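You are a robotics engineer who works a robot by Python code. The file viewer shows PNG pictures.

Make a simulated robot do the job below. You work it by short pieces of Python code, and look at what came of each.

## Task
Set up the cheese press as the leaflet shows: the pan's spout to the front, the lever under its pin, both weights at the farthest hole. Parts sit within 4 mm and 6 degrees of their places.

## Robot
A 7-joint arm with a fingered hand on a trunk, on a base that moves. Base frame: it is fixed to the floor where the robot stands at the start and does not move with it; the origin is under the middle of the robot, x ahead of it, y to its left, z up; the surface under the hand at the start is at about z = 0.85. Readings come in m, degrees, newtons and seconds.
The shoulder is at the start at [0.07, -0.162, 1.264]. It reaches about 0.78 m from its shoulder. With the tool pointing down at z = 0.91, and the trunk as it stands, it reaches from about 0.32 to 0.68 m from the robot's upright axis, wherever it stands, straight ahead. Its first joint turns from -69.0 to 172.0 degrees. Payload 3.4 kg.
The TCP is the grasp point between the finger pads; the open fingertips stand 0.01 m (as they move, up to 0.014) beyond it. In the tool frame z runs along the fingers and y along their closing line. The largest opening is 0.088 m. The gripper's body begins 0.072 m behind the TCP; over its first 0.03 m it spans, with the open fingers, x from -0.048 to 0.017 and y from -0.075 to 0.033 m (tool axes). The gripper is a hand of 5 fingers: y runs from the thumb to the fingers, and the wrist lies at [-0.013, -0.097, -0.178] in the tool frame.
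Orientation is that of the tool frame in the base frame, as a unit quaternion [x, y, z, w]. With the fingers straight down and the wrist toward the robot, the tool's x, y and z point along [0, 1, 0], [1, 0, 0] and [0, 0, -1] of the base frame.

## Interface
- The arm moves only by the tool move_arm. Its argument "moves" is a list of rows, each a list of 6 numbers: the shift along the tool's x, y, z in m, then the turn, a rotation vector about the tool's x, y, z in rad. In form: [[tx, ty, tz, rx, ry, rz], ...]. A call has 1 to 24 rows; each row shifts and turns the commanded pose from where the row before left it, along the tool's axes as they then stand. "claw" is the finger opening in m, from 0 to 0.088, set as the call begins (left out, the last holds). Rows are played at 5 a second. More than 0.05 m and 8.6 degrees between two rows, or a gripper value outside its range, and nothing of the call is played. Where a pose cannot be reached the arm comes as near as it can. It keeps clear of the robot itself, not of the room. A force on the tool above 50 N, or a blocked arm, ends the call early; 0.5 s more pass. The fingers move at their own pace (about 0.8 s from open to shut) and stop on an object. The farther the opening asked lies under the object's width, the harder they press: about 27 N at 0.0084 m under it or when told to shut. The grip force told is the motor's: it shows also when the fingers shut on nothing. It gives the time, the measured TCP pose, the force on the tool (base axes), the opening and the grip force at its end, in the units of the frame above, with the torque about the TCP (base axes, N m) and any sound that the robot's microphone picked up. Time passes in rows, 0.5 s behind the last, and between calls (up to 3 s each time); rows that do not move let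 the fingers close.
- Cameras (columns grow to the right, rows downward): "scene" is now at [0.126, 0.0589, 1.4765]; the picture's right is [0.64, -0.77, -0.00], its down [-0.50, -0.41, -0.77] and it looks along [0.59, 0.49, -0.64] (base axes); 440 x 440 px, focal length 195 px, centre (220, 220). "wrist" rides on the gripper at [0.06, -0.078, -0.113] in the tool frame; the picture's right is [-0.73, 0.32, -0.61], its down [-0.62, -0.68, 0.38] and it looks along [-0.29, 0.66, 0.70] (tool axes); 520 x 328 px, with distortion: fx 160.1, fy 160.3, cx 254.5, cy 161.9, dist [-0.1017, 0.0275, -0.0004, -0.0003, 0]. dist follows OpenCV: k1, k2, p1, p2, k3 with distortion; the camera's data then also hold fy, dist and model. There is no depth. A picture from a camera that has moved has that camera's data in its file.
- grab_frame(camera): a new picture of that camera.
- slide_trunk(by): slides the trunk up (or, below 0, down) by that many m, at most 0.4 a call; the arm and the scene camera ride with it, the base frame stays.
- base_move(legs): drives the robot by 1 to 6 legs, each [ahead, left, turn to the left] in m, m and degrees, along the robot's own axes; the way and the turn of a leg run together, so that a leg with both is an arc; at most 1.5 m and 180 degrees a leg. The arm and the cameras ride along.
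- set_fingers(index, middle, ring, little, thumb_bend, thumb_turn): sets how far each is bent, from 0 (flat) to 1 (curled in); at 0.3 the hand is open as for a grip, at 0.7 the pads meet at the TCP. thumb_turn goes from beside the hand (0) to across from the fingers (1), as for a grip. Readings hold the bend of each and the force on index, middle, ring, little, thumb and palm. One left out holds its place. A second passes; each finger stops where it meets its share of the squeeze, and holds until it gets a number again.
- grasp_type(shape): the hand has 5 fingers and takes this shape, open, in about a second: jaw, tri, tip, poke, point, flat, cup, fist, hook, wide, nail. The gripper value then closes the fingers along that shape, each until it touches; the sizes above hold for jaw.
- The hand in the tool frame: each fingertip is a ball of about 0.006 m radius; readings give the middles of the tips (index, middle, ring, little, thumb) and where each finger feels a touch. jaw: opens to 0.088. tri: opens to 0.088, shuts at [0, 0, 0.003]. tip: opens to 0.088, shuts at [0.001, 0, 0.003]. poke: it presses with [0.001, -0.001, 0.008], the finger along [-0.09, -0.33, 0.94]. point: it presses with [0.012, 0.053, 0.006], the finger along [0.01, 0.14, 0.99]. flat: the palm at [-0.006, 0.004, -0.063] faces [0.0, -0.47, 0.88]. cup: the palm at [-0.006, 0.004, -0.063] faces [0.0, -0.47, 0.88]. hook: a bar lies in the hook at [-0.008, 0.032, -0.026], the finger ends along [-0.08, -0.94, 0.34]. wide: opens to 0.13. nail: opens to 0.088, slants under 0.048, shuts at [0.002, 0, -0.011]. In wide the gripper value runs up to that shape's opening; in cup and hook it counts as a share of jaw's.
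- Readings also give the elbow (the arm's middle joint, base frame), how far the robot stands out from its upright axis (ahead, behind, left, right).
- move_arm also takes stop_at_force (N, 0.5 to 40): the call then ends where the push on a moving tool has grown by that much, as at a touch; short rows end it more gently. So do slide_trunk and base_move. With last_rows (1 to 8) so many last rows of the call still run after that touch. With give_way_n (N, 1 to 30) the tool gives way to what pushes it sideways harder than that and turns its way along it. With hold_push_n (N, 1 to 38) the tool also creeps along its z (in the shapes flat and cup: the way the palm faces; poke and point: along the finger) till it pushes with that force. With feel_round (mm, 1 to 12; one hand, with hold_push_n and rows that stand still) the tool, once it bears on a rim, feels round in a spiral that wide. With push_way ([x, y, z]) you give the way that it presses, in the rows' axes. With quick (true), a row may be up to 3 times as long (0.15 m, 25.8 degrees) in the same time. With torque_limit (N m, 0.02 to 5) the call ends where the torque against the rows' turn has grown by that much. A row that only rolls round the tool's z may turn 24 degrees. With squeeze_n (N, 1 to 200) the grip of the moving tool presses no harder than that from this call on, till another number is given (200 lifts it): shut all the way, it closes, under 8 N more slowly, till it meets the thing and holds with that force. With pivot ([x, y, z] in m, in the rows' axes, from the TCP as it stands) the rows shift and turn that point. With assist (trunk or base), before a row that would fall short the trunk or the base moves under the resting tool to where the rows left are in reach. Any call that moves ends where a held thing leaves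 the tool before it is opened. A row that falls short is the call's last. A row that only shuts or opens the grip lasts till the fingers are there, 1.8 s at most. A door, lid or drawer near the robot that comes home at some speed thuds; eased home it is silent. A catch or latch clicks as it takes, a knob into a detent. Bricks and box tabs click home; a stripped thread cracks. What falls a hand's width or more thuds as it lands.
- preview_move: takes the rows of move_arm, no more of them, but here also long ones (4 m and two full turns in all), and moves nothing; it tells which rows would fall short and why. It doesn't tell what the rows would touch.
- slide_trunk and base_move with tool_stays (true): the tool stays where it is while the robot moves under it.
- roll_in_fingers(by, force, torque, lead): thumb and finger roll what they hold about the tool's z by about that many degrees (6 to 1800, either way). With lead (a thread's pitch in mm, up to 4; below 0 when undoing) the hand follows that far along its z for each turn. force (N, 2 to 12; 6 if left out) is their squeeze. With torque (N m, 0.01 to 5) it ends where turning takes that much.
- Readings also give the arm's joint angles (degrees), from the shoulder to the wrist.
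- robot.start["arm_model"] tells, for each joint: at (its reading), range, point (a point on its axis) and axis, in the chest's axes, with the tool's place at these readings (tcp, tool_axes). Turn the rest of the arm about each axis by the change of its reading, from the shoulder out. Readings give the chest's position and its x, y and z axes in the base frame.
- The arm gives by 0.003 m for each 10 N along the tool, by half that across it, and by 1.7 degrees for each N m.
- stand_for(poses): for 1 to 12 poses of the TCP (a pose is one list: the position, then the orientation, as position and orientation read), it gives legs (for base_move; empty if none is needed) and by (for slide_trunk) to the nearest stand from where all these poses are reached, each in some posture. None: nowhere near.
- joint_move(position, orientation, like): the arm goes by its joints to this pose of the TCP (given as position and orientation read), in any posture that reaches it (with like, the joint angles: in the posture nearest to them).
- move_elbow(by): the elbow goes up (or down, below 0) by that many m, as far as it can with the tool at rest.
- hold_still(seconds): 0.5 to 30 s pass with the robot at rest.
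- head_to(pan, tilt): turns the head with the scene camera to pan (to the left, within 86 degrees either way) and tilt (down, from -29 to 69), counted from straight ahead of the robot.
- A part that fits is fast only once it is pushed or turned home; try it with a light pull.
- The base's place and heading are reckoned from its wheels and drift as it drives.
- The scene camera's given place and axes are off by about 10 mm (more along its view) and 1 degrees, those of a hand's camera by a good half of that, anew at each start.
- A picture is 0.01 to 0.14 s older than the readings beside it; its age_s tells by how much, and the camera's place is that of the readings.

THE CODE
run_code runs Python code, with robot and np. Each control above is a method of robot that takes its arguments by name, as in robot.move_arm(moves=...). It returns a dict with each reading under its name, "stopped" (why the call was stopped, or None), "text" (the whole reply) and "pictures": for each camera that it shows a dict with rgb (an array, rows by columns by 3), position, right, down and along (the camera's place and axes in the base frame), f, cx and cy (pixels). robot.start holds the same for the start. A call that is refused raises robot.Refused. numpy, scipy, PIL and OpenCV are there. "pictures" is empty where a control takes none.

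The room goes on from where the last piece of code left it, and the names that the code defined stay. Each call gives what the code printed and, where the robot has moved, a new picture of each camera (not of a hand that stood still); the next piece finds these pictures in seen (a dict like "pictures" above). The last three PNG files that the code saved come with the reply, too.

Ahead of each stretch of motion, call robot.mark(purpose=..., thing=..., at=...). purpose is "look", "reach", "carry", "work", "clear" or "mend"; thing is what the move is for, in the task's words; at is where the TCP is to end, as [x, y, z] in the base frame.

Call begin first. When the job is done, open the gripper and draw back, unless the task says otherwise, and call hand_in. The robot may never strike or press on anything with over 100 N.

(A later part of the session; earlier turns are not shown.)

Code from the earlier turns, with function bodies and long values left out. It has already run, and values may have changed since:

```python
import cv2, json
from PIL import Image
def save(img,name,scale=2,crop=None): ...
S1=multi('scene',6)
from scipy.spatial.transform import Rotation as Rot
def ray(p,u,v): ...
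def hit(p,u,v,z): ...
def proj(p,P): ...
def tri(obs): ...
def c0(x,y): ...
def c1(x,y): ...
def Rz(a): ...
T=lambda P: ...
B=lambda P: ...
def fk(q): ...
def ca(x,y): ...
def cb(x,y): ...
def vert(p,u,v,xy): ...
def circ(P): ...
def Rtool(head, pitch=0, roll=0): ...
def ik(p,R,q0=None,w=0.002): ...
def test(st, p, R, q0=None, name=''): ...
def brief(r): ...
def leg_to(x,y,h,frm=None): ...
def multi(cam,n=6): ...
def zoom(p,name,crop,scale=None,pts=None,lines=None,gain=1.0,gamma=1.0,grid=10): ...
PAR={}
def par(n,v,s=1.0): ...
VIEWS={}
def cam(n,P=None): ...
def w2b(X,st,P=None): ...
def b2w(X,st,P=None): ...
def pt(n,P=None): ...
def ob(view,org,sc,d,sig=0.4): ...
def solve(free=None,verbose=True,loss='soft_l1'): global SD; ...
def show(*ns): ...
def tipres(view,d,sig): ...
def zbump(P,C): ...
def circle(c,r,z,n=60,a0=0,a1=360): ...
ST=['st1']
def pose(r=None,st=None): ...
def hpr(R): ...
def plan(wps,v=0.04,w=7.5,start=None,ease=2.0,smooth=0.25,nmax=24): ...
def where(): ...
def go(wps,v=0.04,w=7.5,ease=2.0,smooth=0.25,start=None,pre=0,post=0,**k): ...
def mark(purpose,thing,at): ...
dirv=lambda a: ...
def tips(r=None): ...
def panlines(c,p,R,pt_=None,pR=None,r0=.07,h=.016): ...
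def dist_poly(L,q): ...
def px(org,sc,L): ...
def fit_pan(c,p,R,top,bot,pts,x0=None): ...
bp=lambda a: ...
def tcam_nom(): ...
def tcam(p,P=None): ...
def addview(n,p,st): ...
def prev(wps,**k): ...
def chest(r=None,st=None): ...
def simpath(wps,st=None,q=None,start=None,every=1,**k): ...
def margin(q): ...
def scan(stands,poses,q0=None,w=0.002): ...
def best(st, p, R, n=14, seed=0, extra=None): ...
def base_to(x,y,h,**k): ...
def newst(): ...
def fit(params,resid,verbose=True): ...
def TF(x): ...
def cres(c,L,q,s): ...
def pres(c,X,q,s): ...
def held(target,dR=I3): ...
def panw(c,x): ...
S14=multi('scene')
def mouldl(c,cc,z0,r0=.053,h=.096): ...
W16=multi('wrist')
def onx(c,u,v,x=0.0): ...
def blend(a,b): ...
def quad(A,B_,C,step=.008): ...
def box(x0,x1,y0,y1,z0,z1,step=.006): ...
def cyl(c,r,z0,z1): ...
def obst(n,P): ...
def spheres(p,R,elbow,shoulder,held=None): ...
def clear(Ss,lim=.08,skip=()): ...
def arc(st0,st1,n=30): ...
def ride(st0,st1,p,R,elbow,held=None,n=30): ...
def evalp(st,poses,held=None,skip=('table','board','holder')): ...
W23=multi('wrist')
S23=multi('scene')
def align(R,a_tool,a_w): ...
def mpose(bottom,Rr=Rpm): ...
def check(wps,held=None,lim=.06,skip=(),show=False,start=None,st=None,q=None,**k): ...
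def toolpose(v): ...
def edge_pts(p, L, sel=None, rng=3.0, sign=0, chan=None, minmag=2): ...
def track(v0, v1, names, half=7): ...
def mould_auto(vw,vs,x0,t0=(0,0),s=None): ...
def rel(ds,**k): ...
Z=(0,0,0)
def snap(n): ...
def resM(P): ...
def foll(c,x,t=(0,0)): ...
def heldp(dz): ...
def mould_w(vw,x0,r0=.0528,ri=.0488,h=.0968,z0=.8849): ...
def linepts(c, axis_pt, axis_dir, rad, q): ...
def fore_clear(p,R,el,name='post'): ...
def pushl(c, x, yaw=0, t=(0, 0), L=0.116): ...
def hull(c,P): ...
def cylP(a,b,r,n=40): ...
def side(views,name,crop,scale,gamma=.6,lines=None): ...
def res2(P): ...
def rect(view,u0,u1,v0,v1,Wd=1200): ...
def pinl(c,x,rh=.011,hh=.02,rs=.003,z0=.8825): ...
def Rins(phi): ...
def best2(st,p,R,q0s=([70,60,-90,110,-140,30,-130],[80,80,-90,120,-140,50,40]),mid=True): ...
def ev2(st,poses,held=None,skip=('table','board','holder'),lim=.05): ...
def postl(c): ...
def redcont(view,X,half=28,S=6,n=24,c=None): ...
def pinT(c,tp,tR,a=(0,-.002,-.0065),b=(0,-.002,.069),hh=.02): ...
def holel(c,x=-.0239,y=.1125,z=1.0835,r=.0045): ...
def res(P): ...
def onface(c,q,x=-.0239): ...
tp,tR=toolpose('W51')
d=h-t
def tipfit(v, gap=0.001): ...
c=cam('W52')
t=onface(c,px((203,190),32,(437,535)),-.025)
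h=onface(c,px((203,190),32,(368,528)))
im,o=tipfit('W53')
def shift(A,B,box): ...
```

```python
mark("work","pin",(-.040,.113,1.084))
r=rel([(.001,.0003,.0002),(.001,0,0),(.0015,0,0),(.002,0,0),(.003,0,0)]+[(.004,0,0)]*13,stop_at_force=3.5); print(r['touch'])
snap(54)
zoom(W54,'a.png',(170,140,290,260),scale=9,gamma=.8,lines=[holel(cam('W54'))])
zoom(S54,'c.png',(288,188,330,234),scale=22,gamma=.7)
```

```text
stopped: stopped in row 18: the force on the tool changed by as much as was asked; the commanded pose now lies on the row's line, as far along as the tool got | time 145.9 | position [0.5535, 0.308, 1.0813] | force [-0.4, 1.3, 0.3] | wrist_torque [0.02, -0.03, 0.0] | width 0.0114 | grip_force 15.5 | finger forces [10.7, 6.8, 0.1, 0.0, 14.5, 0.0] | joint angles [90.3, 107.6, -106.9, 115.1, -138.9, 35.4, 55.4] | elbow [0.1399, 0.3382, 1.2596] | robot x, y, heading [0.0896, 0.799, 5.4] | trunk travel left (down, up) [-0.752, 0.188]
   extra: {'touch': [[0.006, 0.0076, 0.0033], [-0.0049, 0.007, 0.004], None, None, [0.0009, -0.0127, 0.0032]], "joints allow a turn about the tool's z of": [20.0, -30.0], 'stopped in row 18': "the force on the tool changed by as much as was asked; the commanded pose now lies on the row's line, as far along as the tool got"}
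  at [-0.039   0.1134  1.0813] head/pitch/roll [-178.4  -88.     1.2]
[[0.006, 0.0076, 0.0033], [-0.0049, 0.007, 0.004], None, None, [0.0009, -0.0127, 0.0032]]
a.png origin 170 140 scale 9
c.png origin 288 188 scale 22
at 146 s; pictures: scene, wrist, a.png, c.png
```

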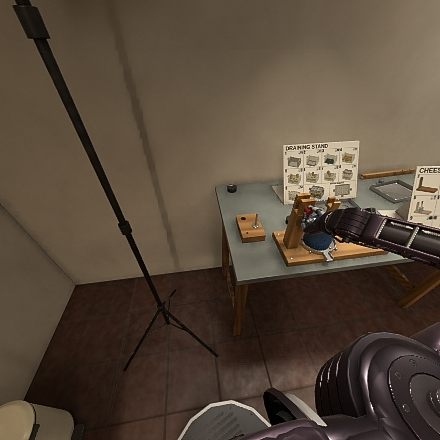

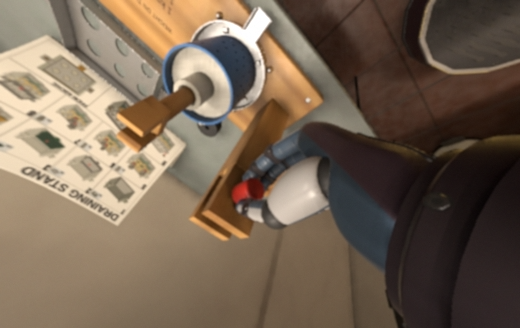

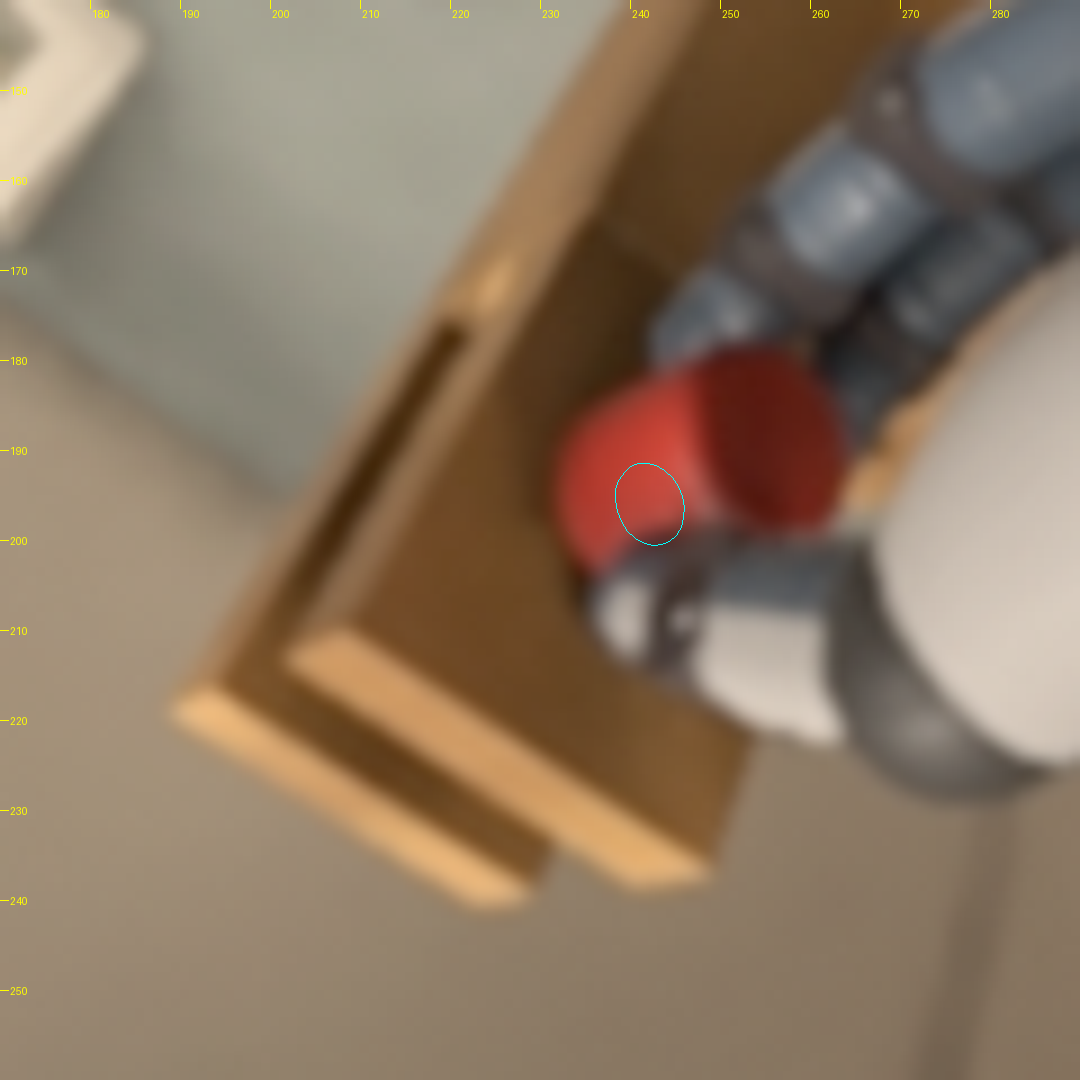

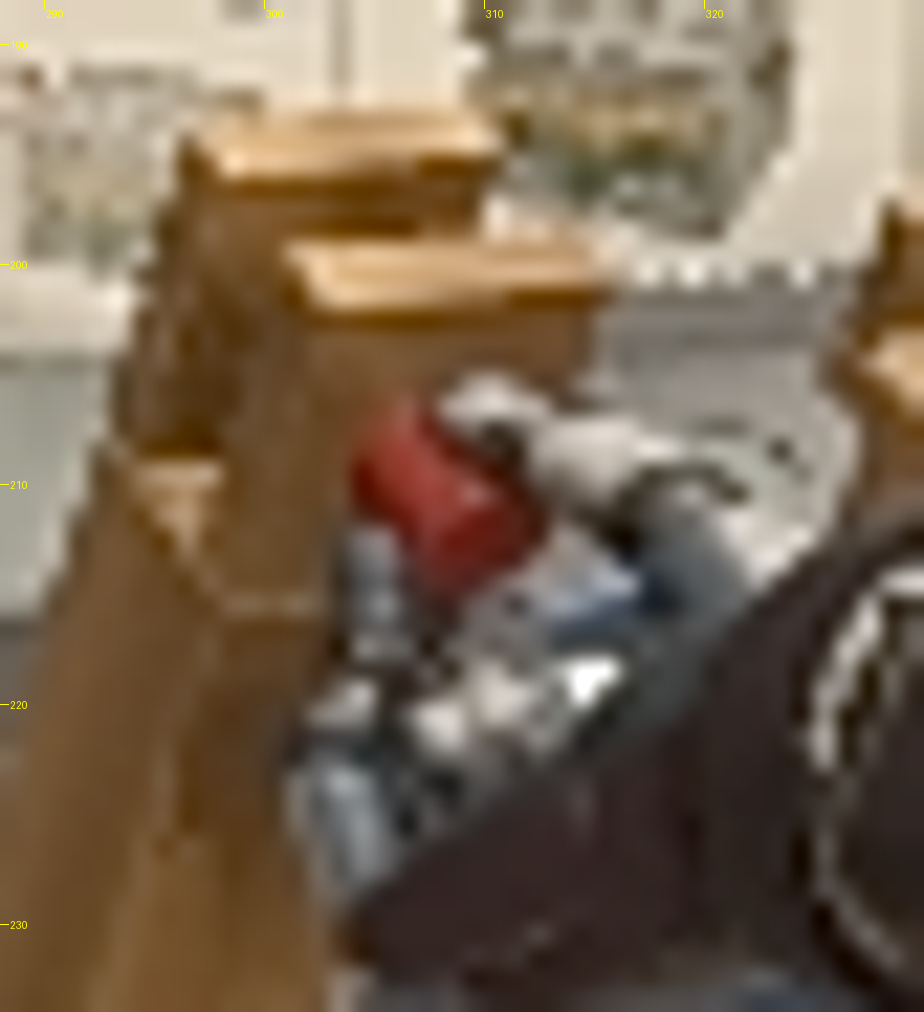

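```python
LV=np.array([(0.483,-0.574,.877),(0.51,-0.969,.877)])
for n in VIEWS:
    c=cam(n); q=proj(c,LV); d=(LV-c['position'])@c['along']; H,Wd=c['rgb'].shape[:2]
    if (d>0).all() and ((q[:,0]>0)&(q[:,0]<Wd)&(q[:,1]>0)&(q[:,1]<H)).any(): print(n,VIEWS[n][1],c['position'].round(2),q.round().tolist(),np.linalg.norm(LV-c['position'],axis=1).round(2))
```

```text
S1 st0 [-0.36 -0.35  1.48] [[223.0, 205.0], [287.0, 192.0]] [1.06 1.23]
W0 st0 [ 0.04 -0.33  1.25] [[294.0, 192.0], [347.0, 255.0]] [0.63 0.88]
S2 st1 [-0.28 -0.03  1.47] [[412.0, 224.0], [537.0, 246.0]] [1.11 1.36]
S3 st1 [-0.28 -0.03  1.47] [[412.0, 224.0], [538.0, 246.0]] [1.11 1.36]
W3 st1 [0.17 0.22 1.01] [[449.0, 326.0], [554.0, 432.0]] [0.86 1.24]
S6 st1 [-0.28 -0.03  1.47] [[413.0, 224.0], [538.0, 246.0]] [1.11 1.36]
S9 st2 [-0.38 -0.19  1.47] [[365.0, 200.0], [470.0, 217.0]] [1.11 1.32]
W9 st2 [ 0.02 -0.01  1.03] [[388.0, 281.0], [489.0, 393.0]] [0.74 1.08]
S10 st2 [-0.38 -0.2   1.47] [[365.0, 200.0], [470.0, 217.0]] [1.11 1.32]
S11 st2 [-0.38 -0.2   1.47] [[365.0, 200.0], [470.0, 217.0]] [1.11 1.32]
S12 st2 [-0.38 -0.2   1.49] [[363.0, 202.0], [466.0, 220.0]] [1.12 1.33]
W12 st2 [-0.03 -0.13  1.29] [[328.0, 311.0], [418.0, 527.0]] [0.8  1.08]
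S13 st2 [-0.38 -0.26  1.49] [[190.0, 186.0], [245.0, 166.0]] [1.1  1.29]
S14 st3 [-0.27 -0.9   1.5 ] [[185.0, 208.0], [262.0, 213.0]] [1.03 1.  ]
W14 st3 [ 0.07 -0.85  1.29] [[242.0, 124.0], [284.0, 220.0]] [0.65 0.62]
S15 st3 [-0.27 -0.9   1.49] [[185.0, 207.0], [263.0, 212.0]] [1.03 1.  ]
W15 st3 [ 0.27 -0.83  1.07] [[175.0, 40.0], [301.0, 203.0]] [0.39 0.34]
W16 st3 [ 0.27 -0.83  1.04] [[181.0, 23.0], [314.0, 199.0]] [0.38 0.32]
W17 st3 [ 0.27 -0.83  1.04] [[181.0, 24.0], [313.0, 200.0]] [0.38 0.32]
W18 st3 [ 0.26 -0.83  1.07] [[178.0, 38.0], [301.0, 199.0]] [0.4  0.35]
W19 st3 [ 0.26 -0.83  1.05] [[186.0, 26.0], [313.0, 197.0]] [0.38 0.33]
W20 st3 [ 0.26 -0.83  1.05] [[186.0, 26.0], [314.0, 196.0]] [0.39 0.33]
W21 st3 [ 0.26 -0.84  1.07] [[181.0, 35.0], [305.0, 198.0]] [0.39 0.34]
W22 st3 [ 0.26 -0.84  1.07] [[182.0, 35.0], [305.0, 198.0]] [0.39 0.34]
W23 st3 [ 0.26 -0.84  1.22] [[162.0, 91.0], [256.0, 211.0]] [0.49 0.45]
S23 st3 [-0.27 -0.9   1.48] [[185.0, 206.0], [263.0, 211.0]] [1.02 0.99]
S24 st4 [-0.41  0.28  1.48] [[328.0, 180.0], [380.0, 172.0]] [1.38 1.67]
W24 st4 [0.1  0.13 1.22] [[347.0, 223.0], [382.0, 249.0]] [0.88 1.23]
S25 st4 [-0.42  0.28  1.48] [[328.0, 181.0], [380.0, 172.0]] [1.38 1.67]
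W25 st4 [-0.1   0.05  1.09] [[361.0, 218.0], [391.0, 263.0]] [0.88 1.2 ]
S26 st4 [-0.42  0.28  1.48] [[328.0, 180.0], [380.0, 172.0]] [1.38 1.67]
W26 st4 [-0.1   0.05  1.07] [[365.0, 218.0], [394.0, 265.0]] [0.88 1.2 ]
S27 st4 [-0.42  0.28  1.48] [[328.0, 181.0], [380.0, 172.0]] [1.38 1.67]
W27 st4 [-0.1   0.05  1.07] [[365.0, 218.0], [394.0, 264.0]] [0.88 1.2 ]
S28 st4 [-0.42  0.28  1.48] [[328.0, 181.0], [380.0, 172.0]] [1.38 1.67]
W28 st4 [-0.1   0.05  1.07] [[365.0, 218.0], [394.0, 265.0]] [0.88 1.2 ]
S29 st4 [-0.42  0.28  1.48] [[327.0, 180.0], [379.0, 172.0]] [1.38 1.67]
W29 st4 [-0.1   0.05  1.07] [[365.0, 218.0], [395.0, 264.0]] [0.88 1.2 ]
S30 st4 [-0.42  0.28  1.48] [[327.0, 180.0], [379.0, 172.0]] [1.38 1.67]
W30 st4 [-0.1   0.05  1.07] [[365.0, 218.0], [394.0, 264.0]] [0.88 1.21]
S31 st4 [-0.42  0.28  1.48] [[328.0, 181.0], [380.0, 172.0]] [1.38 1.67]
W31 st4 [-0.1   0.05  1.07] [[366.0, 217.0], [395.0, 264.0]] [0.88 1.21]
S32 st4 [-0.42  0.28  1.48] [[328.0, 181.0], [380.0, 172.0]] [1.38 1.67]
W32 st4 [-0.12  0.04  1.14] [[370.0, 220.0], [406.0, 269.0]] [0.9  1.22]
S33 st4 [-0.42  0.28  1.48] [[328.0, 180.0], [380.0, 172.0]] [1.38 1.67]
S35 st4 [-0.42  0.28  1.48] [[328.0, 180.0], [380.0, 172.0]] [1.38 1.67]
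W35 st4 [-0.09  0.04  1.14] [[368.0, 225.0], [404.0, 274.0]] [0.88 1.2 ]
S36 st4 [-0.42  0.28  1.48] [[328.0, 180.0], [380.0, 172.0]] [1.38 1.67]
W36 st4 [-0.09  0.04  1.1 ] [[378.0, 224.0], [416.0, 276.0]] [0.87 1.2 ]
S37 st4 [-0.42  0.28  1.48] [[327.0, 180.0], [379.0, 172.0]] [1.38 1.67]
W37 st4 [-0.09  0.04  1.1 ] [[378.0, 226.0], [418.0, 278.0]] [0.87 1.2 ]
S38 st4 [-0.42  0.28  1.48] [[328.0, 180.0], [380.0, 172.0]] [1.38 1.67]
W38 st4 [-0.1   0.04  1.16] [[363.0, 217.0], [399.0, 263.0]] [0.9  1.22]
S39 st4 [-0.42  0.28  1.48] [[328.0, 180.0], [380.0, 172.0]] [1.38 1.67]
W39 st4 [0.1  0.32 1.11] [[395.0, 251.0], [425.0, 279.0]] [1.   1.37]
W40 st4 [0.1  0.32 1.07] [[403.0, 249.0], [433.0, 278.0]] [0.99 1.37]
S41 st4 [-0.42  0.28  1.48] [[328.0, 181.0], [380.0, 172.0]] [1.38 1.67]
W41 st4 [0.1  0.32 1.07] [[403.0, 249.0], [433.0, 278.0]] [0.99 1.37]
S42 st4 [-0.42  0.28  1.48] [[327.0, 180.0], [380.0, 172.0]] [1.38 1.67]
W42 st4 [-0.08  0.06  1.24] [[336.0, 193.0], [370.0, 225.0]] [0.92 1.24]
S43 st4 [-0.42  0.28  1.48] [[327.0, 181.0], [379.0, 172.0]] [1.38 1.67]
W43 st4 [-0.08  0.06  1.19] [[345.0, 189.0], [378.0, 222.0]] [0.9  1.22]
S44 st4 [-0.42  0.28  1.48] [[327.0, 181.0], [380.0, 172.0]] [1.38 1.67]
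W44 st4 [-0.    0.09  1.27] [[339.0, 223.0], [374.0, 257.0]] [0.91 1.24]
S45 st5 [-0.49  0.46  1.48] [[362.0, 176.0], [414.0, 170.0]] [1.55 1.85]
W45 st5 [-0.06  0.3   1.27] [[363.0, 249.0], [394.0, 281.0]] [1.11 1.45]
S46 st5 [-0.49  0.47  1.48] [[362.0, 176.0], [414.0, 169.0]] [1.55 1.85]
W46 st5 [-0.    0.32  1.07] [[414.0, 266.0], [455.0, 313.0]] [1.03 1.4 ]
S47 st5 [-0.49  0.47  1.48] [[362.0, 176.0], [414.0, 169.0]] [1.55 1.85]
W47 st5 [-0.    0.31  1.04] [[425.0, 269.0], [472.0, 321.0]] [1.02 1.39]
S48 st5 [-0.49  0.47  1.48] [[362.0, 176.0], [414.0, 169.0]] [1.55 1.85]
W48 st5 [-0.11  0.25  1.21] [[309.0, 11.0], [350.0, -21.0]] [1.07 1.41]
S49 st5 [-0.49  0.46  1.48] [[362.0, 176.0], [414.0, 169.0]] [1.55 1.85]
W49 st5 [-0.23  0.06  1.16] [[14.0, 66.0], [-807.0, -372.0]] [0.99 1.29]
S50 st5 [-0.49  0.46  1.48] [[362.0, 176.0], [414.0, 169.0]] [1.55 1.85]
S51 st5 [-0.49  0.46  1.48] [[362.0, 176.0], [414.0, 169.0]] [1.55 1.85]
S52 st5 [-0.49  0.46  1.48] [[362.0, 176.0], [414.0, 169.0]] [1.55 1.85]
S53 st5 [-0.49  0.46  1.48] [[362.0, 176.0], [414.0, 169.0]] [1.55 1.85]
S54 st5 [-0.49  0.46  1.48] [[362.0, 176.0], [414.0, 169.0]] [1.55 1.85]
at 146 s; pictures: none, as the robot has not moved
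```

```python
zoom(W16,'a.png',(160,0,340,230),scale=5,gamma=.8)
zoom(S23,'b.png',(175,192,275,226),scale=13,gamma=.8)
zoom(W23,'c.png',(145,75,275,230),scale=7,gamma=.8)
```

```text
a.png origin 160 0 scale 5
b.png origin 175 192 scale 13
c.png origin 145 75 scale 7
at 146 s; pictures: a.png, b.png, c.png
```

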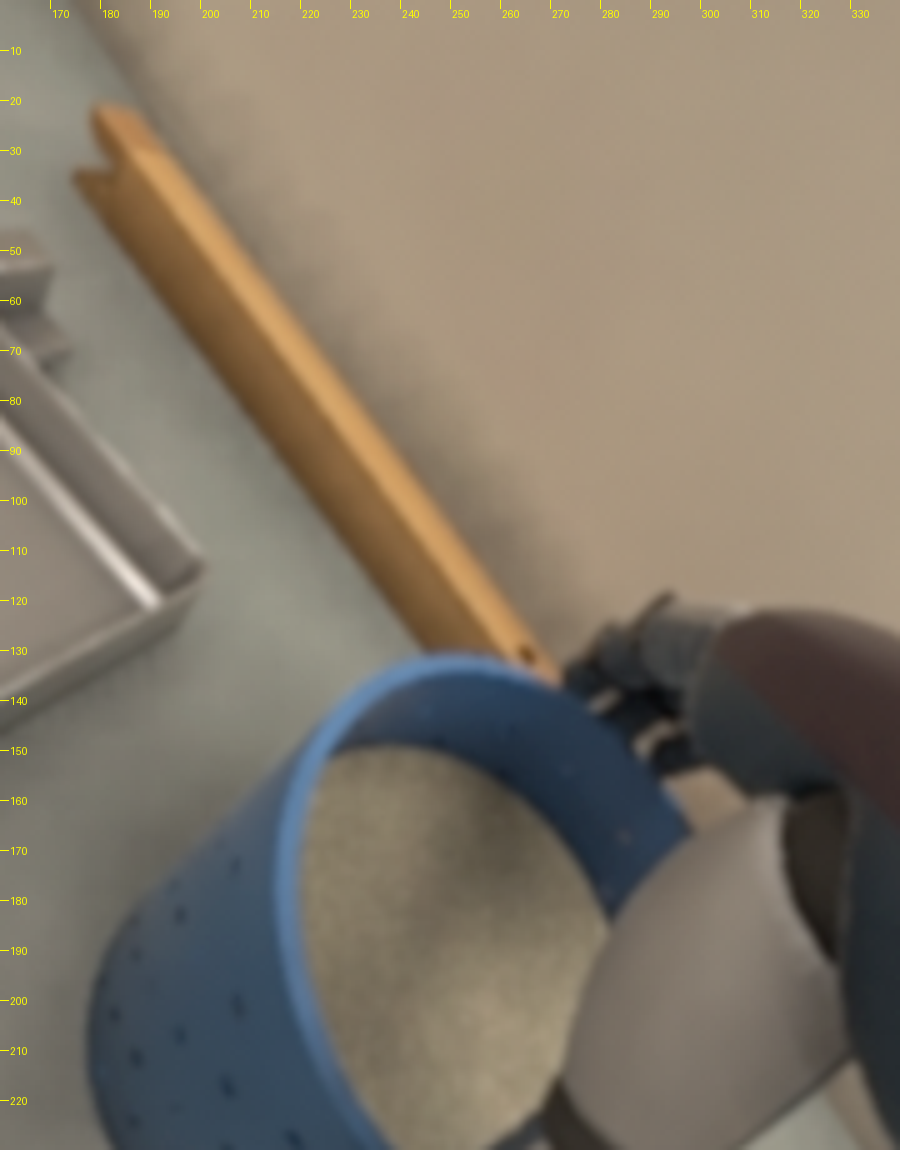

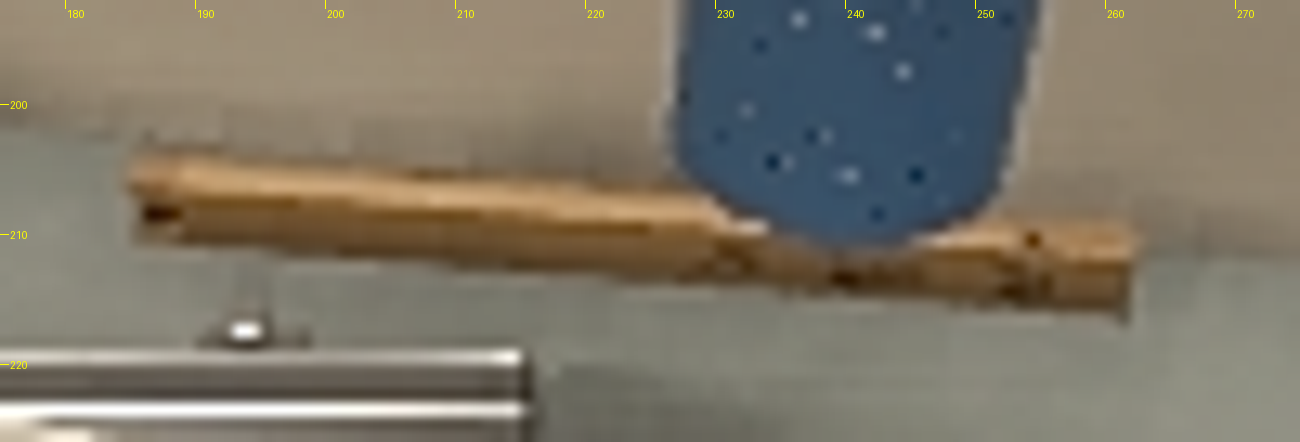

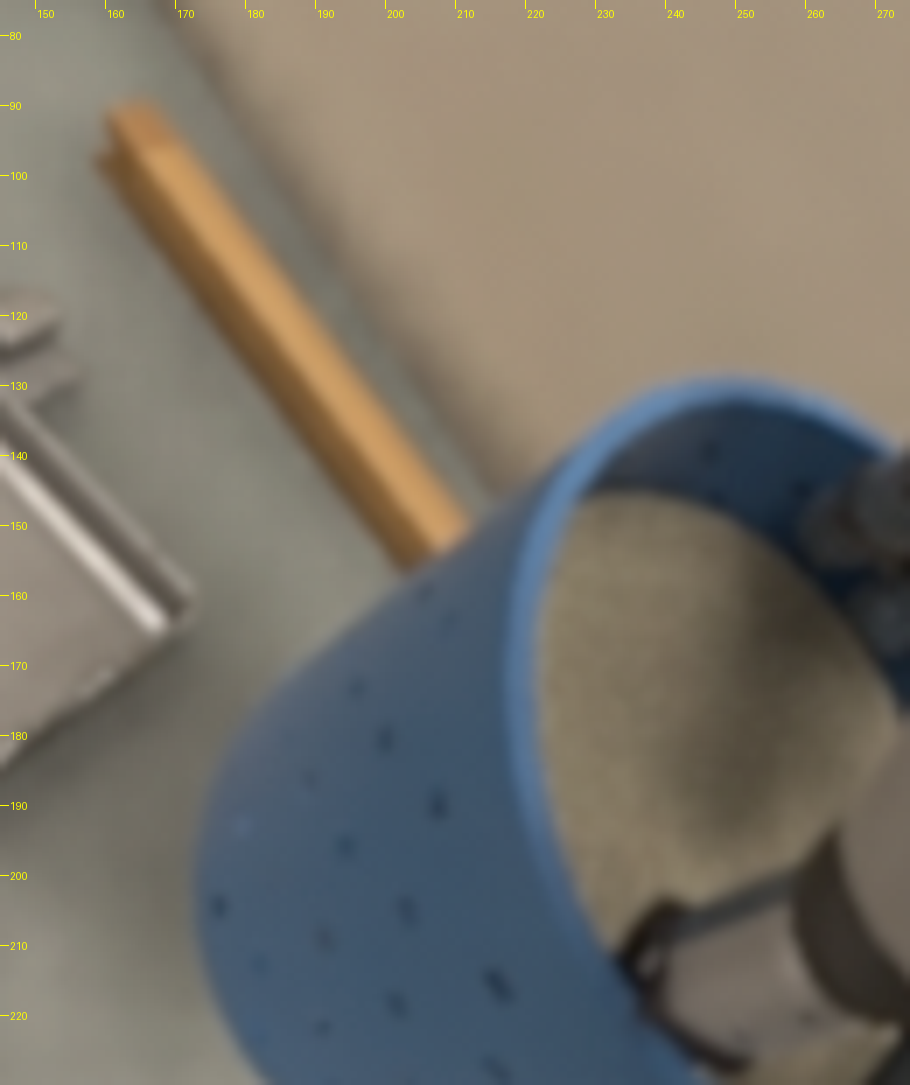

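```python
c=cam('S45'); print('wall foot',hit(c,76,286,0).round(3),hit(c,150,276.5,0).round(3),hit(c,221,266.8,0).round(3))
ims=[np.clip((VIEWS[v][0]['rgb']/255.)**.55*255,0,255).astype(np.uint8) for v in ('S0','S1','S2','S13','S14','S54')]
Image.fromarray(np.vstack([np.hstack(ims[:3]),np.hstack(ims[3:])])).save('a.png')
zoom(W54,'b.png',(260,0,520,170),scale=5,gamma=.5)
zoom(W48,'c.png',(200,150,520,328),scale=4,gamma=.5)
```

```text
wall foot [0.538 1.553 0.   ] [0.542 0.948 0.   ] [0.552 0.321 0.   ]
b.png origin 260 0 scale 5
c.png origin 200 150 scale 4
at 146 s; pictures: a.png, b.png, c.png
```

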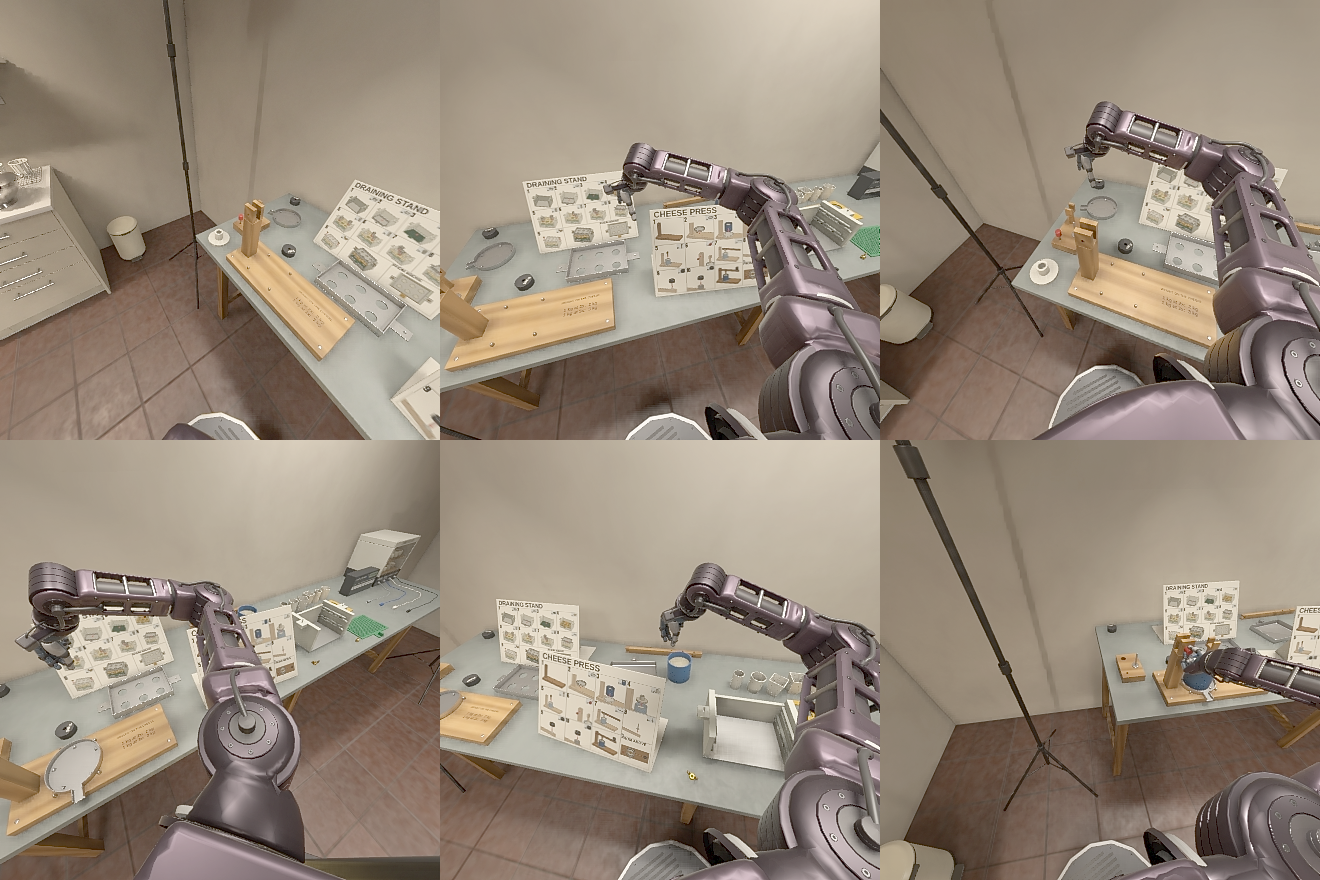

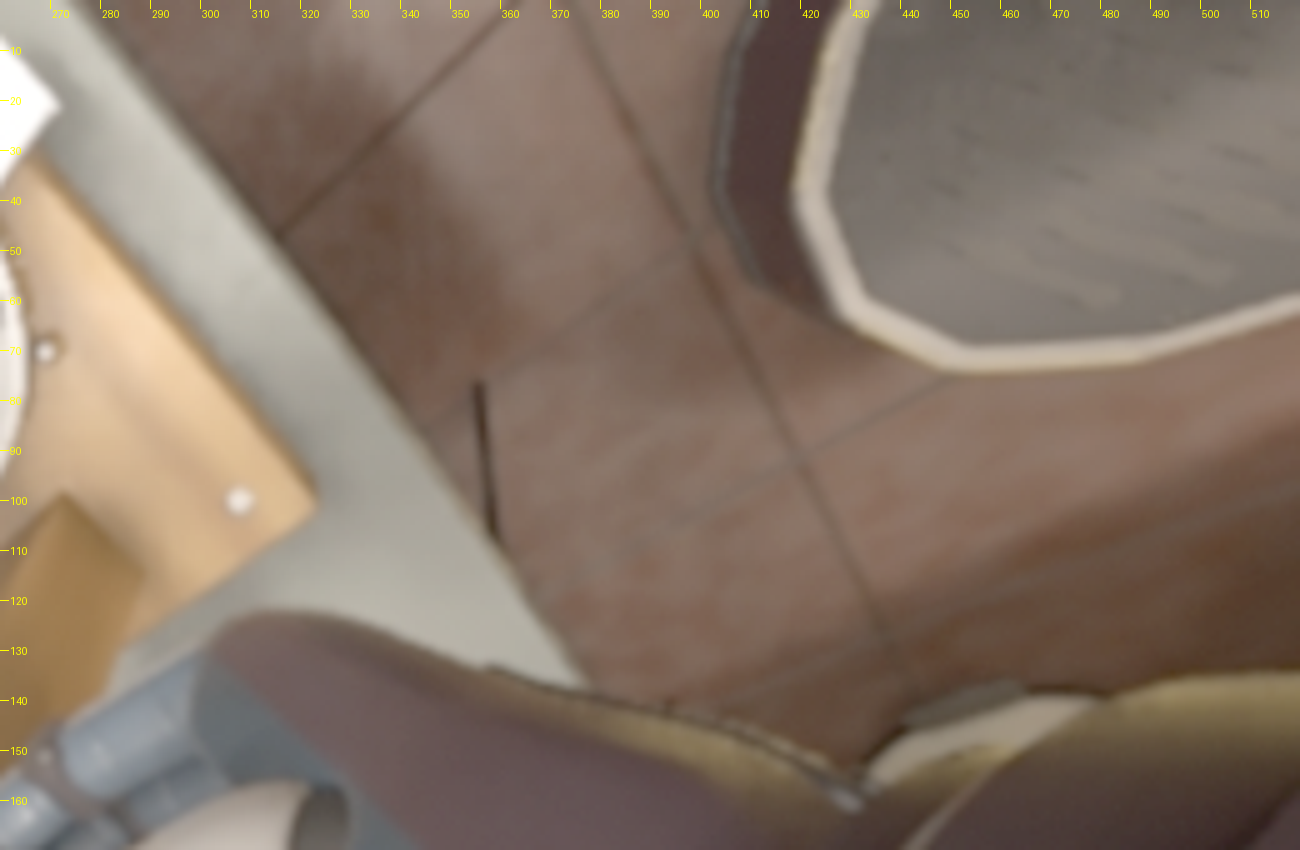

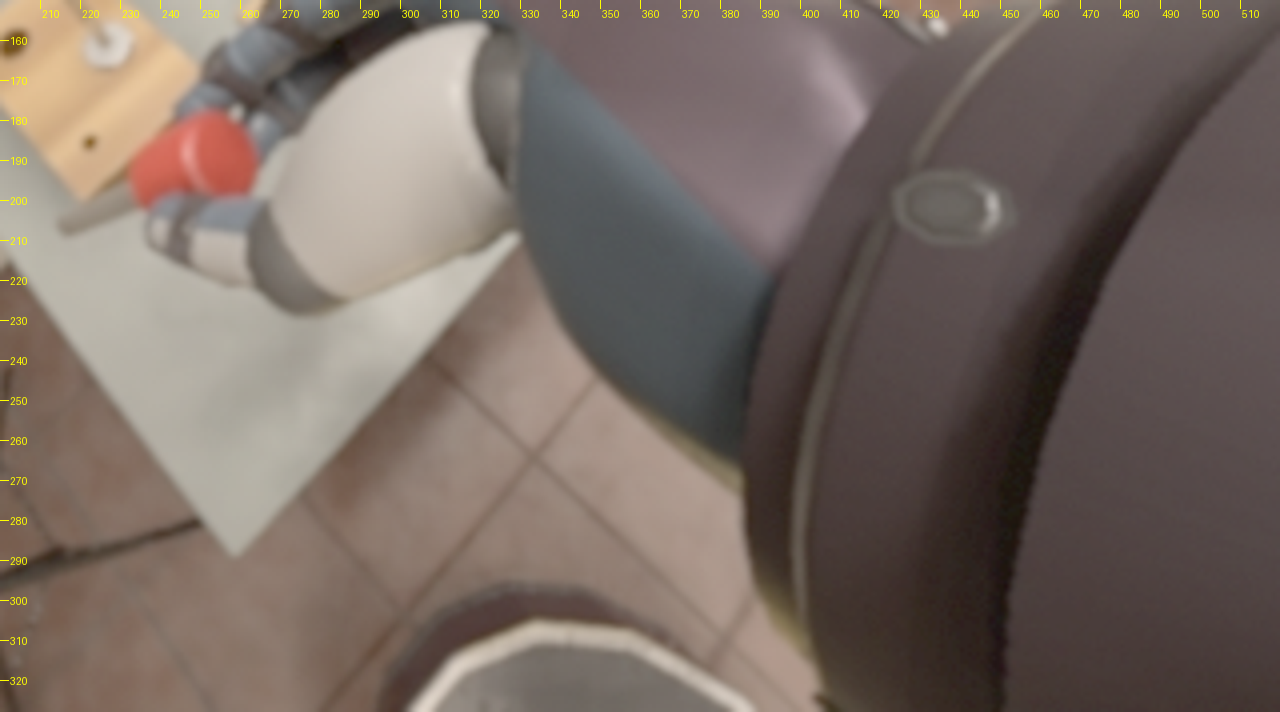

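```python
c=cam('S13'); p13=VIEWS['S13'][0]; print(p13['position'],p13['r_robot x, y, heading'])
rx,ry,rh=p13['r_robot x, y, heading']; Rr=Rz(rh)
for u,v in [(305,413),(440,416),(305,438),(150,420),(178,378),(305,425)]:
    d=np.array(p13['along'])+(u-220)/195*np.array(p13['right'])+(v-220)/195*np.array(p13['down']); o=Rr.T@(np.array(p13['position'])-[rx,ry,0]); d=Rr.T@d
    print((u,v),'cam',o.round(3),[(o+d*(z-o[2])/d[2]).round(2).tolist() for z in (1.35,.85)])
# legs and anything low under the table
for v,pts in (('S14',[(246,381),(253,364)]),('S1',[(296,338),(318,308)])):
    print(v,[hit(cam(v),u,w,0).round(2) for u,w in pts])
zoom(S14,'a.png',(150,300,350,440),scale=6,gamma=.55)
zoom(S1,'b.png',(0,270,380,440),scale=3,gamma=.55)
zoom(S44,'c.png',(160,240,440,400),scale=4,gamma=.55)
for st in [(-.23,-.68,45,1.32),(-.21,-.68,45,1.32),(-.23,-.68,55,1.30),(-.22,-.66,35,1.33),(-.25,-.69,50,1.30)]:
    print(st)
    ev2(st,{'pick0':((.497,-.765,.872),Rtool(4)),'pick8':((.497,-.765,.872),Rtool(4,8)),'up':((.40,-.765,1.16),Rtool(4,4))},skip=('table','board','holder'),lim=.09)
```

```text
[0.1329 0.0347 1.4844] [0.0206, 0.0811, 28.1]
(305, 413) cam [ 0.077 -0.094  1.484] [[0.04, -0.11, 1.35], [-0.11, -0.15, 0.85]]
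(440, 416) cam [ 0.077 -0.094  1.484] [[-0.03, -0.12, 1.35], [-0.41, -0.22, 0.85]]
(305, 438) cam [ 0.077 -0.094  1.484] [[0.04, -0.1, 1.35], [-0.11, -0.11, 0.85]]
(150, 420) cam [ 0.077 -0.094  1.484] [[0.11, -0.08, 1.35], [0.23, -0.04, 0.85]]
(178, 378) cam [ 0.077 -0.094  1.484] [[0.1, -0.1, 1.35], [0.2, -0.13, 0.85]]
(305, 425) cam [ 0.077 -0.094  1.484] [[0.04, -0.1, 1.35], [-0.11, -0.13, 0.85]]
S14 [array([-0.01, -1.  ,  0.  ]), array([ 0.08, -1.04,  0.  ])]
S1 [array([ 0.02, -0.97, -0.  ]), array([ 0.17, -1.25,  0.  ])]
a.png origin 150 300 scale 6
b.png origin 0 270 scale 3
c.png origin 160 240 scale 4
(-0.23, -0.68, 45, 1.32)
   pick0 [  39   63  -72   48 -121   24 -131] m41 e0.000 [ 0.2  -0.85  1.2 ] {'cheese leaflet': 0.064, 'wall': -0.01, 'tray2': 0.051}
   pick8 [  24   63  -51   56 -151   24 -111] m13 e0.000 [ 0.18 -0.87  1.18] {'cheese leaflet': 0.044, 'wall': -0.011, 'tray2': 0.045}
   up [  62  103  -66  113 -121   62 -117] m19 e0.000 [ 0.12 -0.99  1.35] {'wall': 0.081}
(-0.21, -0.68, 45, 1.32)
   pick0 [  33   66  -66   58 -132   26 -119] m32 e0.000 [ 0.21 -0.87  1.2 ] {'cheese leaflet': 0.073, 'wall': -0.01, 'tray2': 0.051}
   pick8 [  10   60  -29   64 -156   30 -117] m8 e0.000 [ 0.17 -0.89  1.16] {'cheese leaflet': 0.033, 'wall': -0.011, 'tray2': 0.045}
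   up [  63  106  -68  118 -122   63 -114] m18 e0.000 [ 0.13 -0.99  1.36] {'wall': 0.081}
(-0.23, -0.68, 55, 1.3)
   pick0 [   0   71  -26   57 -124   27 -133] m39 e0.000 [ 0.19 -0.86  1.19] {'cheese leaflet': 0.052, 'wall': -0.01, 'tray2': 0.051}
   pick8 [ -10   69  -17   63 -150   24 -110] m14 e0.000 [ 0.18 -0.87  1.18] {'cheese leaflet': 0.043, 'wall': -0.011, 'tray2': 0.045}
   up [  74  118  -76  114 -117   61 -123] m20 e0.000 [ 0.11 -0.97  1.34] {'wall': 0.081}
(-0.22, -0.66, 35, 1.33)
   pick0 [  50   52  -83   43 -119   23 -135] m37 e0.000 [ 0.19 -0.84  1.2 ] {'cheese leaflet': 0.063, 'wall': -0.01, 'tray2': 0.051}
   pick8 [  36   53  -61   51 -150   24 -118] m14 e0.000 [ 0.17 -0.87  1.17] {'cheese leaflet': 0.038, 'wall': -0.011, 'tray2': 0.045}
   up [   2   95   -7  113 -123   62 -116] m19 e0.000 [ 0.13 -0.99  1.36] {'wall': 0.081}
(-0.25, -0.69, 50, 1.3)
   pick0 [  36   67  -66   46 -112   24 -139] m33 e0.000 [ 0.19 -0.84  1.19] {'cheese leaflet': 0.049, 'wall': -0.01, 'tray2': 0.051}
   pick8 [  28   69  -62   54 -145   20 -106] m19 e0.000 [ 0.18 -0.86  1.19] {'cheese leaflet': 0.046, 'wall': -0.011, 'tray2': 0.045}
   up [  63  108  -65  109 -117   62 -121] m19 e0.000 [ 0.11 -0.98  1.34] {'wall': 0.081}
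at 146 s; pictures: a.png, b.png, c.png
```

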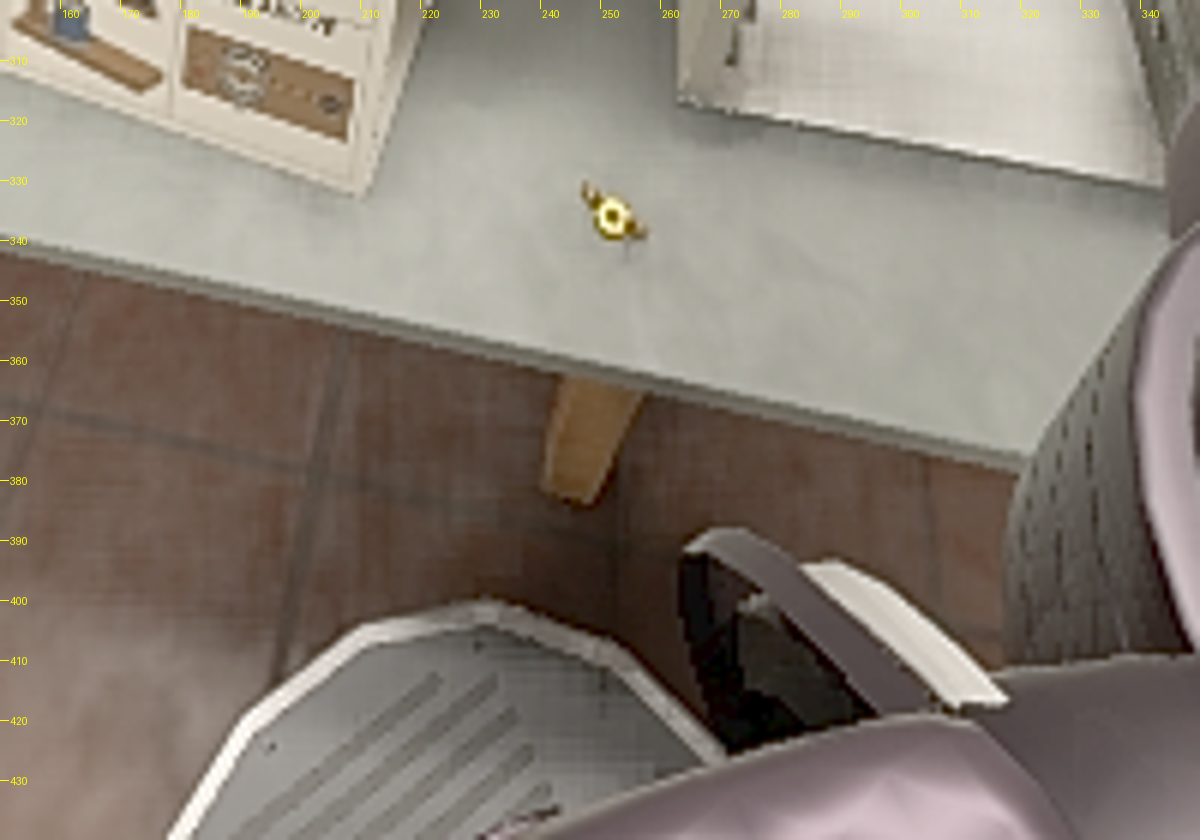

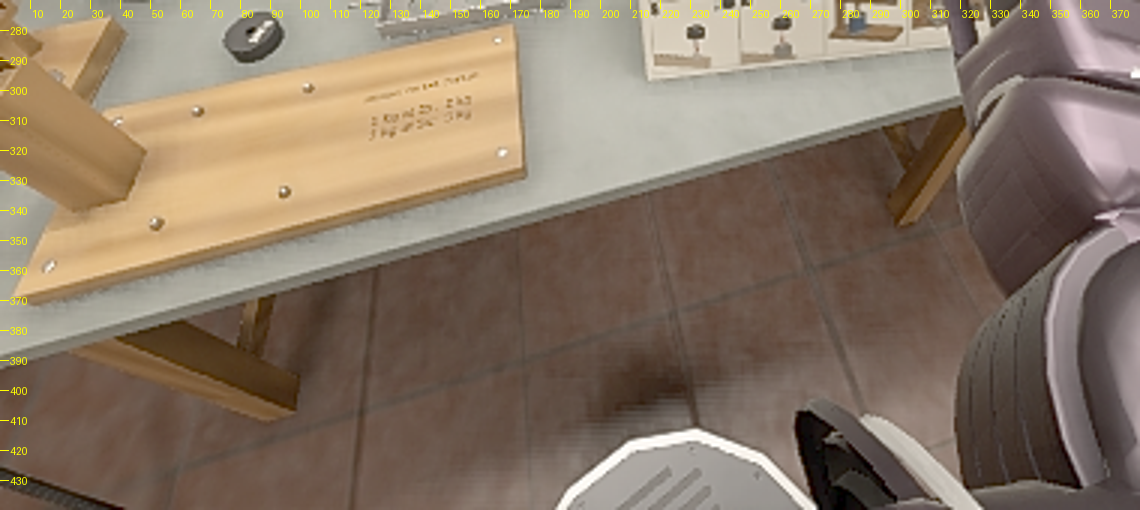

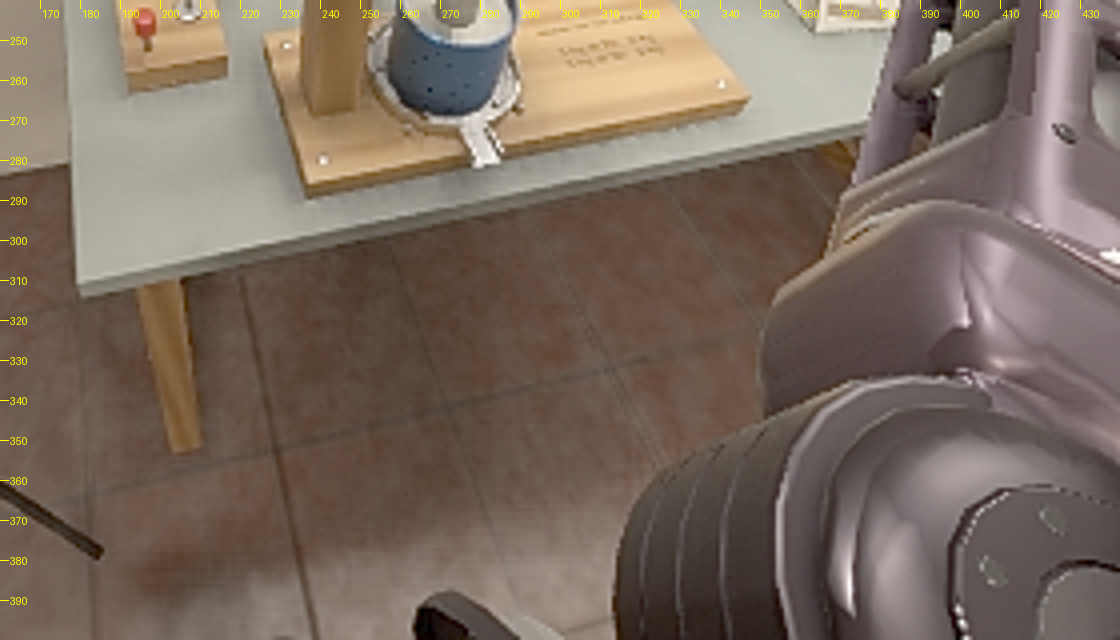

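```python
def topose(p,R):
    return [float(x) for x in np.r_[w2b(p,ST[0]),Rot.from_matrix(Rz(np.degrees(PAR[ST[0]][2]))@R).as_quat()]]
r=robot.stand_for(poses=[topose((.497,-.765,.872),Rtool(4))]); print({k:v for k,v in r.items() if k not in ('pictures',) and k in ('legs','by','text')})
def after(legs,st=None):
    x,y,h,z=chest() if st is None else st
    for a,l,t in legs:
        for i in range(100):
            hh=np.radians(h+t/200); x+=(a*np.cos(hh)-l*np.sin(hh))/100; y+=(a*np.sin(hh)+l*np.cos(hh))/100; h+=t/100
    return np.round([x,y,h],3)
if r.get('legs'): print(after(r['legs']))
zoom(VIEWS['S13'][0],'a.png',(130,250,440,440),scale=4,gamma=.5)
```

```text
{'text': 'legs: [[0.075, -1.125, 0.0]]\nby: -0.1', 'legs': [[0.075, -1.125, 0.0]], 'by': -0.1}
[-0.135 -0.565 21.624]
a.png origin 130 250 scale 4
at 146 s; pictures: scene, wrist, a.png
```

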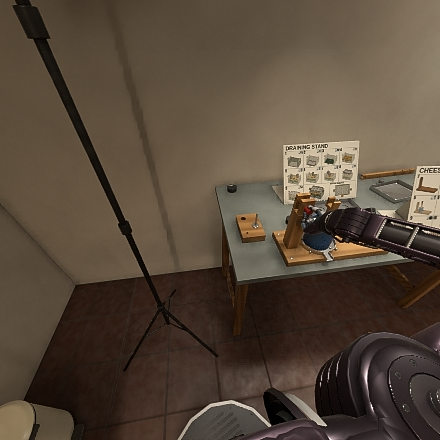

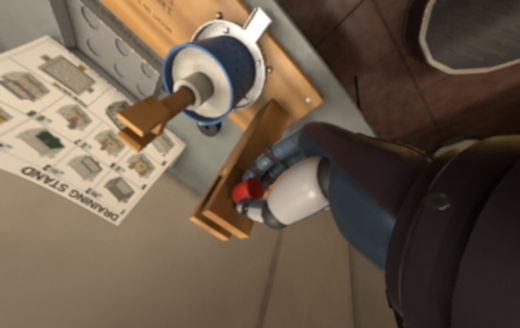

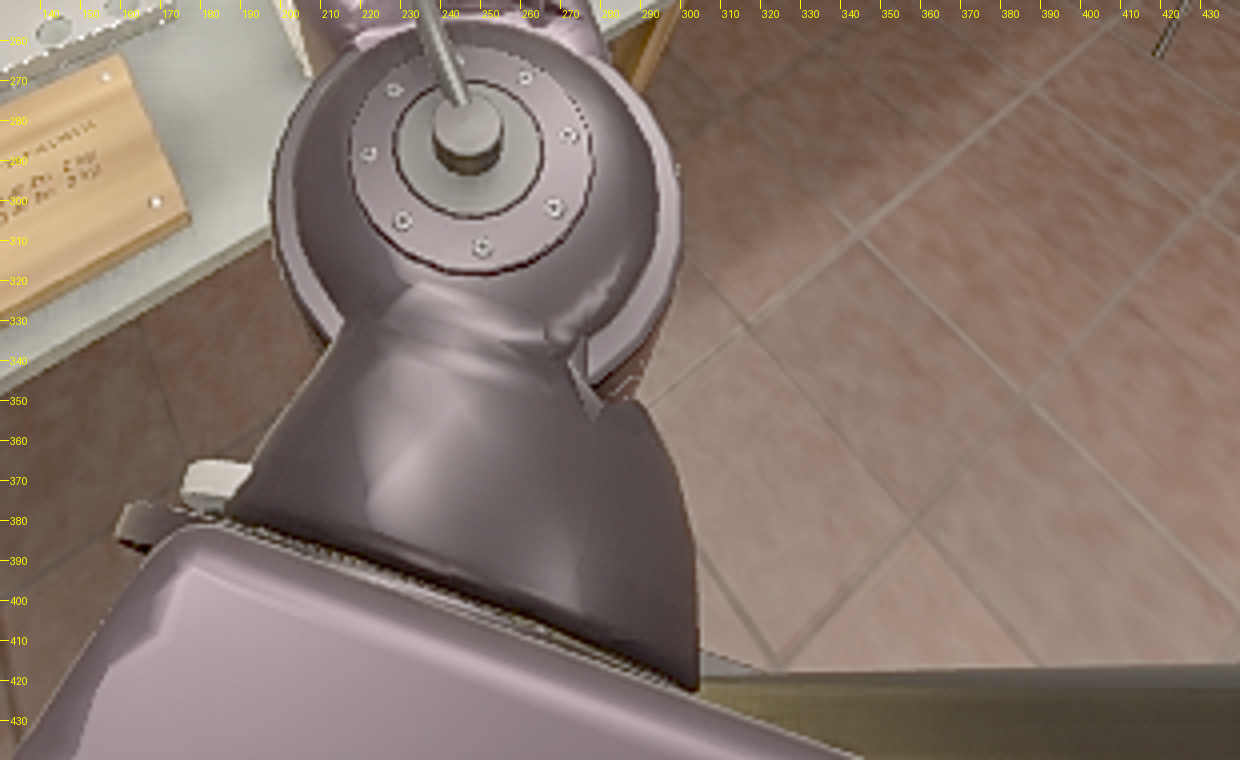

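```python
st=chest(); Rr=Rz(st[2]); o=np.array([st[0],st[1],0])
def baseview(v,zb,st):
    c=cam(v); Rr=Rz(st[2]); o=np.array([st[0],st[1],0])
    X,Y=np.meshgrid(np.linspace(.35,-.35,500),np.linspace(.35,-.35,500),indexing='ij')
    Pw=np.c_[X.ravel(),Y.ravel(),np.full(X.size,zb)]@Rr.T+o
    d=Pw-c['position']; ok=(d@c['along'])/np.linalg.norm(d,axis=1)>.35
    q=proj(c,Pw).astype(np.float32)-.5; q[~ok]=-10; q=q.reshape(500,500,2)
    im=cv2.remap(c['rgb'],q[...,0],q[...,1],cv2.INTER_LINEAR); im=np.clip((im/255.)**.55*255,0,255).astype(np.uint8)
    cv2.circle(im,(250,250),int(.261/.7*500),(0,255,255),1); cv2.drawMarker(im,(250,250),(0,255,0)); return im
Image.fromarray(np.hstack([baseview(v,.25,st) for v in ('W49','W48','S54')])).save('a.png')
c=cam('S13'); s2=VIEWS['S13'][1]; p13=VIEWS['S13'][0]; rx,ry,rh=p13['r_robot x, y, heading']
o=b2w((rx,ry,0),s2); Rr=Rz(rh-np.degrees(PAR[s2][2])); oc=Rr.T@(c['position']-o); print(oc)
for u,v in [(305,418),(440,416),(305,412),(322,417),(178,381),(305,424)]:
    d=Rr.T@(c['along']+(u-220)/195*c['right']+(v-220)/195*c['down']); print((u,v),[(oc+d*(z-oc[2])/d[2]).round(3).tolist() for z in (1.35,.85,.25)])
```

```text
[ 0.0792 -0.08    1.492 ]
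(305, 418) [[0.038, -0.092, 1.35], [-0.105, -0.135, 0.85], [-0.278, -0.186, 0.25]]
(440, 416) [[-0.028, -0.111, 1.35], [-0.406, -0.221, 0.85], [-0.859, -0.353, 0.25]]
(305, 412) [[0.038, -0.094, 1.35], [-0.106, -0.145, 0.85], [-0.279, -0.206, 0.25]]
(322, 417) [[0.03, -0.095, 1.35], [-0.143, -0.147, 0.85], [-0.351, -0.209, 0.25]]
(178, 381) [[0.107, -0.088, 1.35], [0.205, -0.118, 0.85], [0.322, -0.153, 0.25]]
(305, 424) [[0.038, -0.09, 1.35], [-0.105, -0.125, 0.85], [-0.277, -0.166, 0.25]]
at 146 s; pictures: a.png
```

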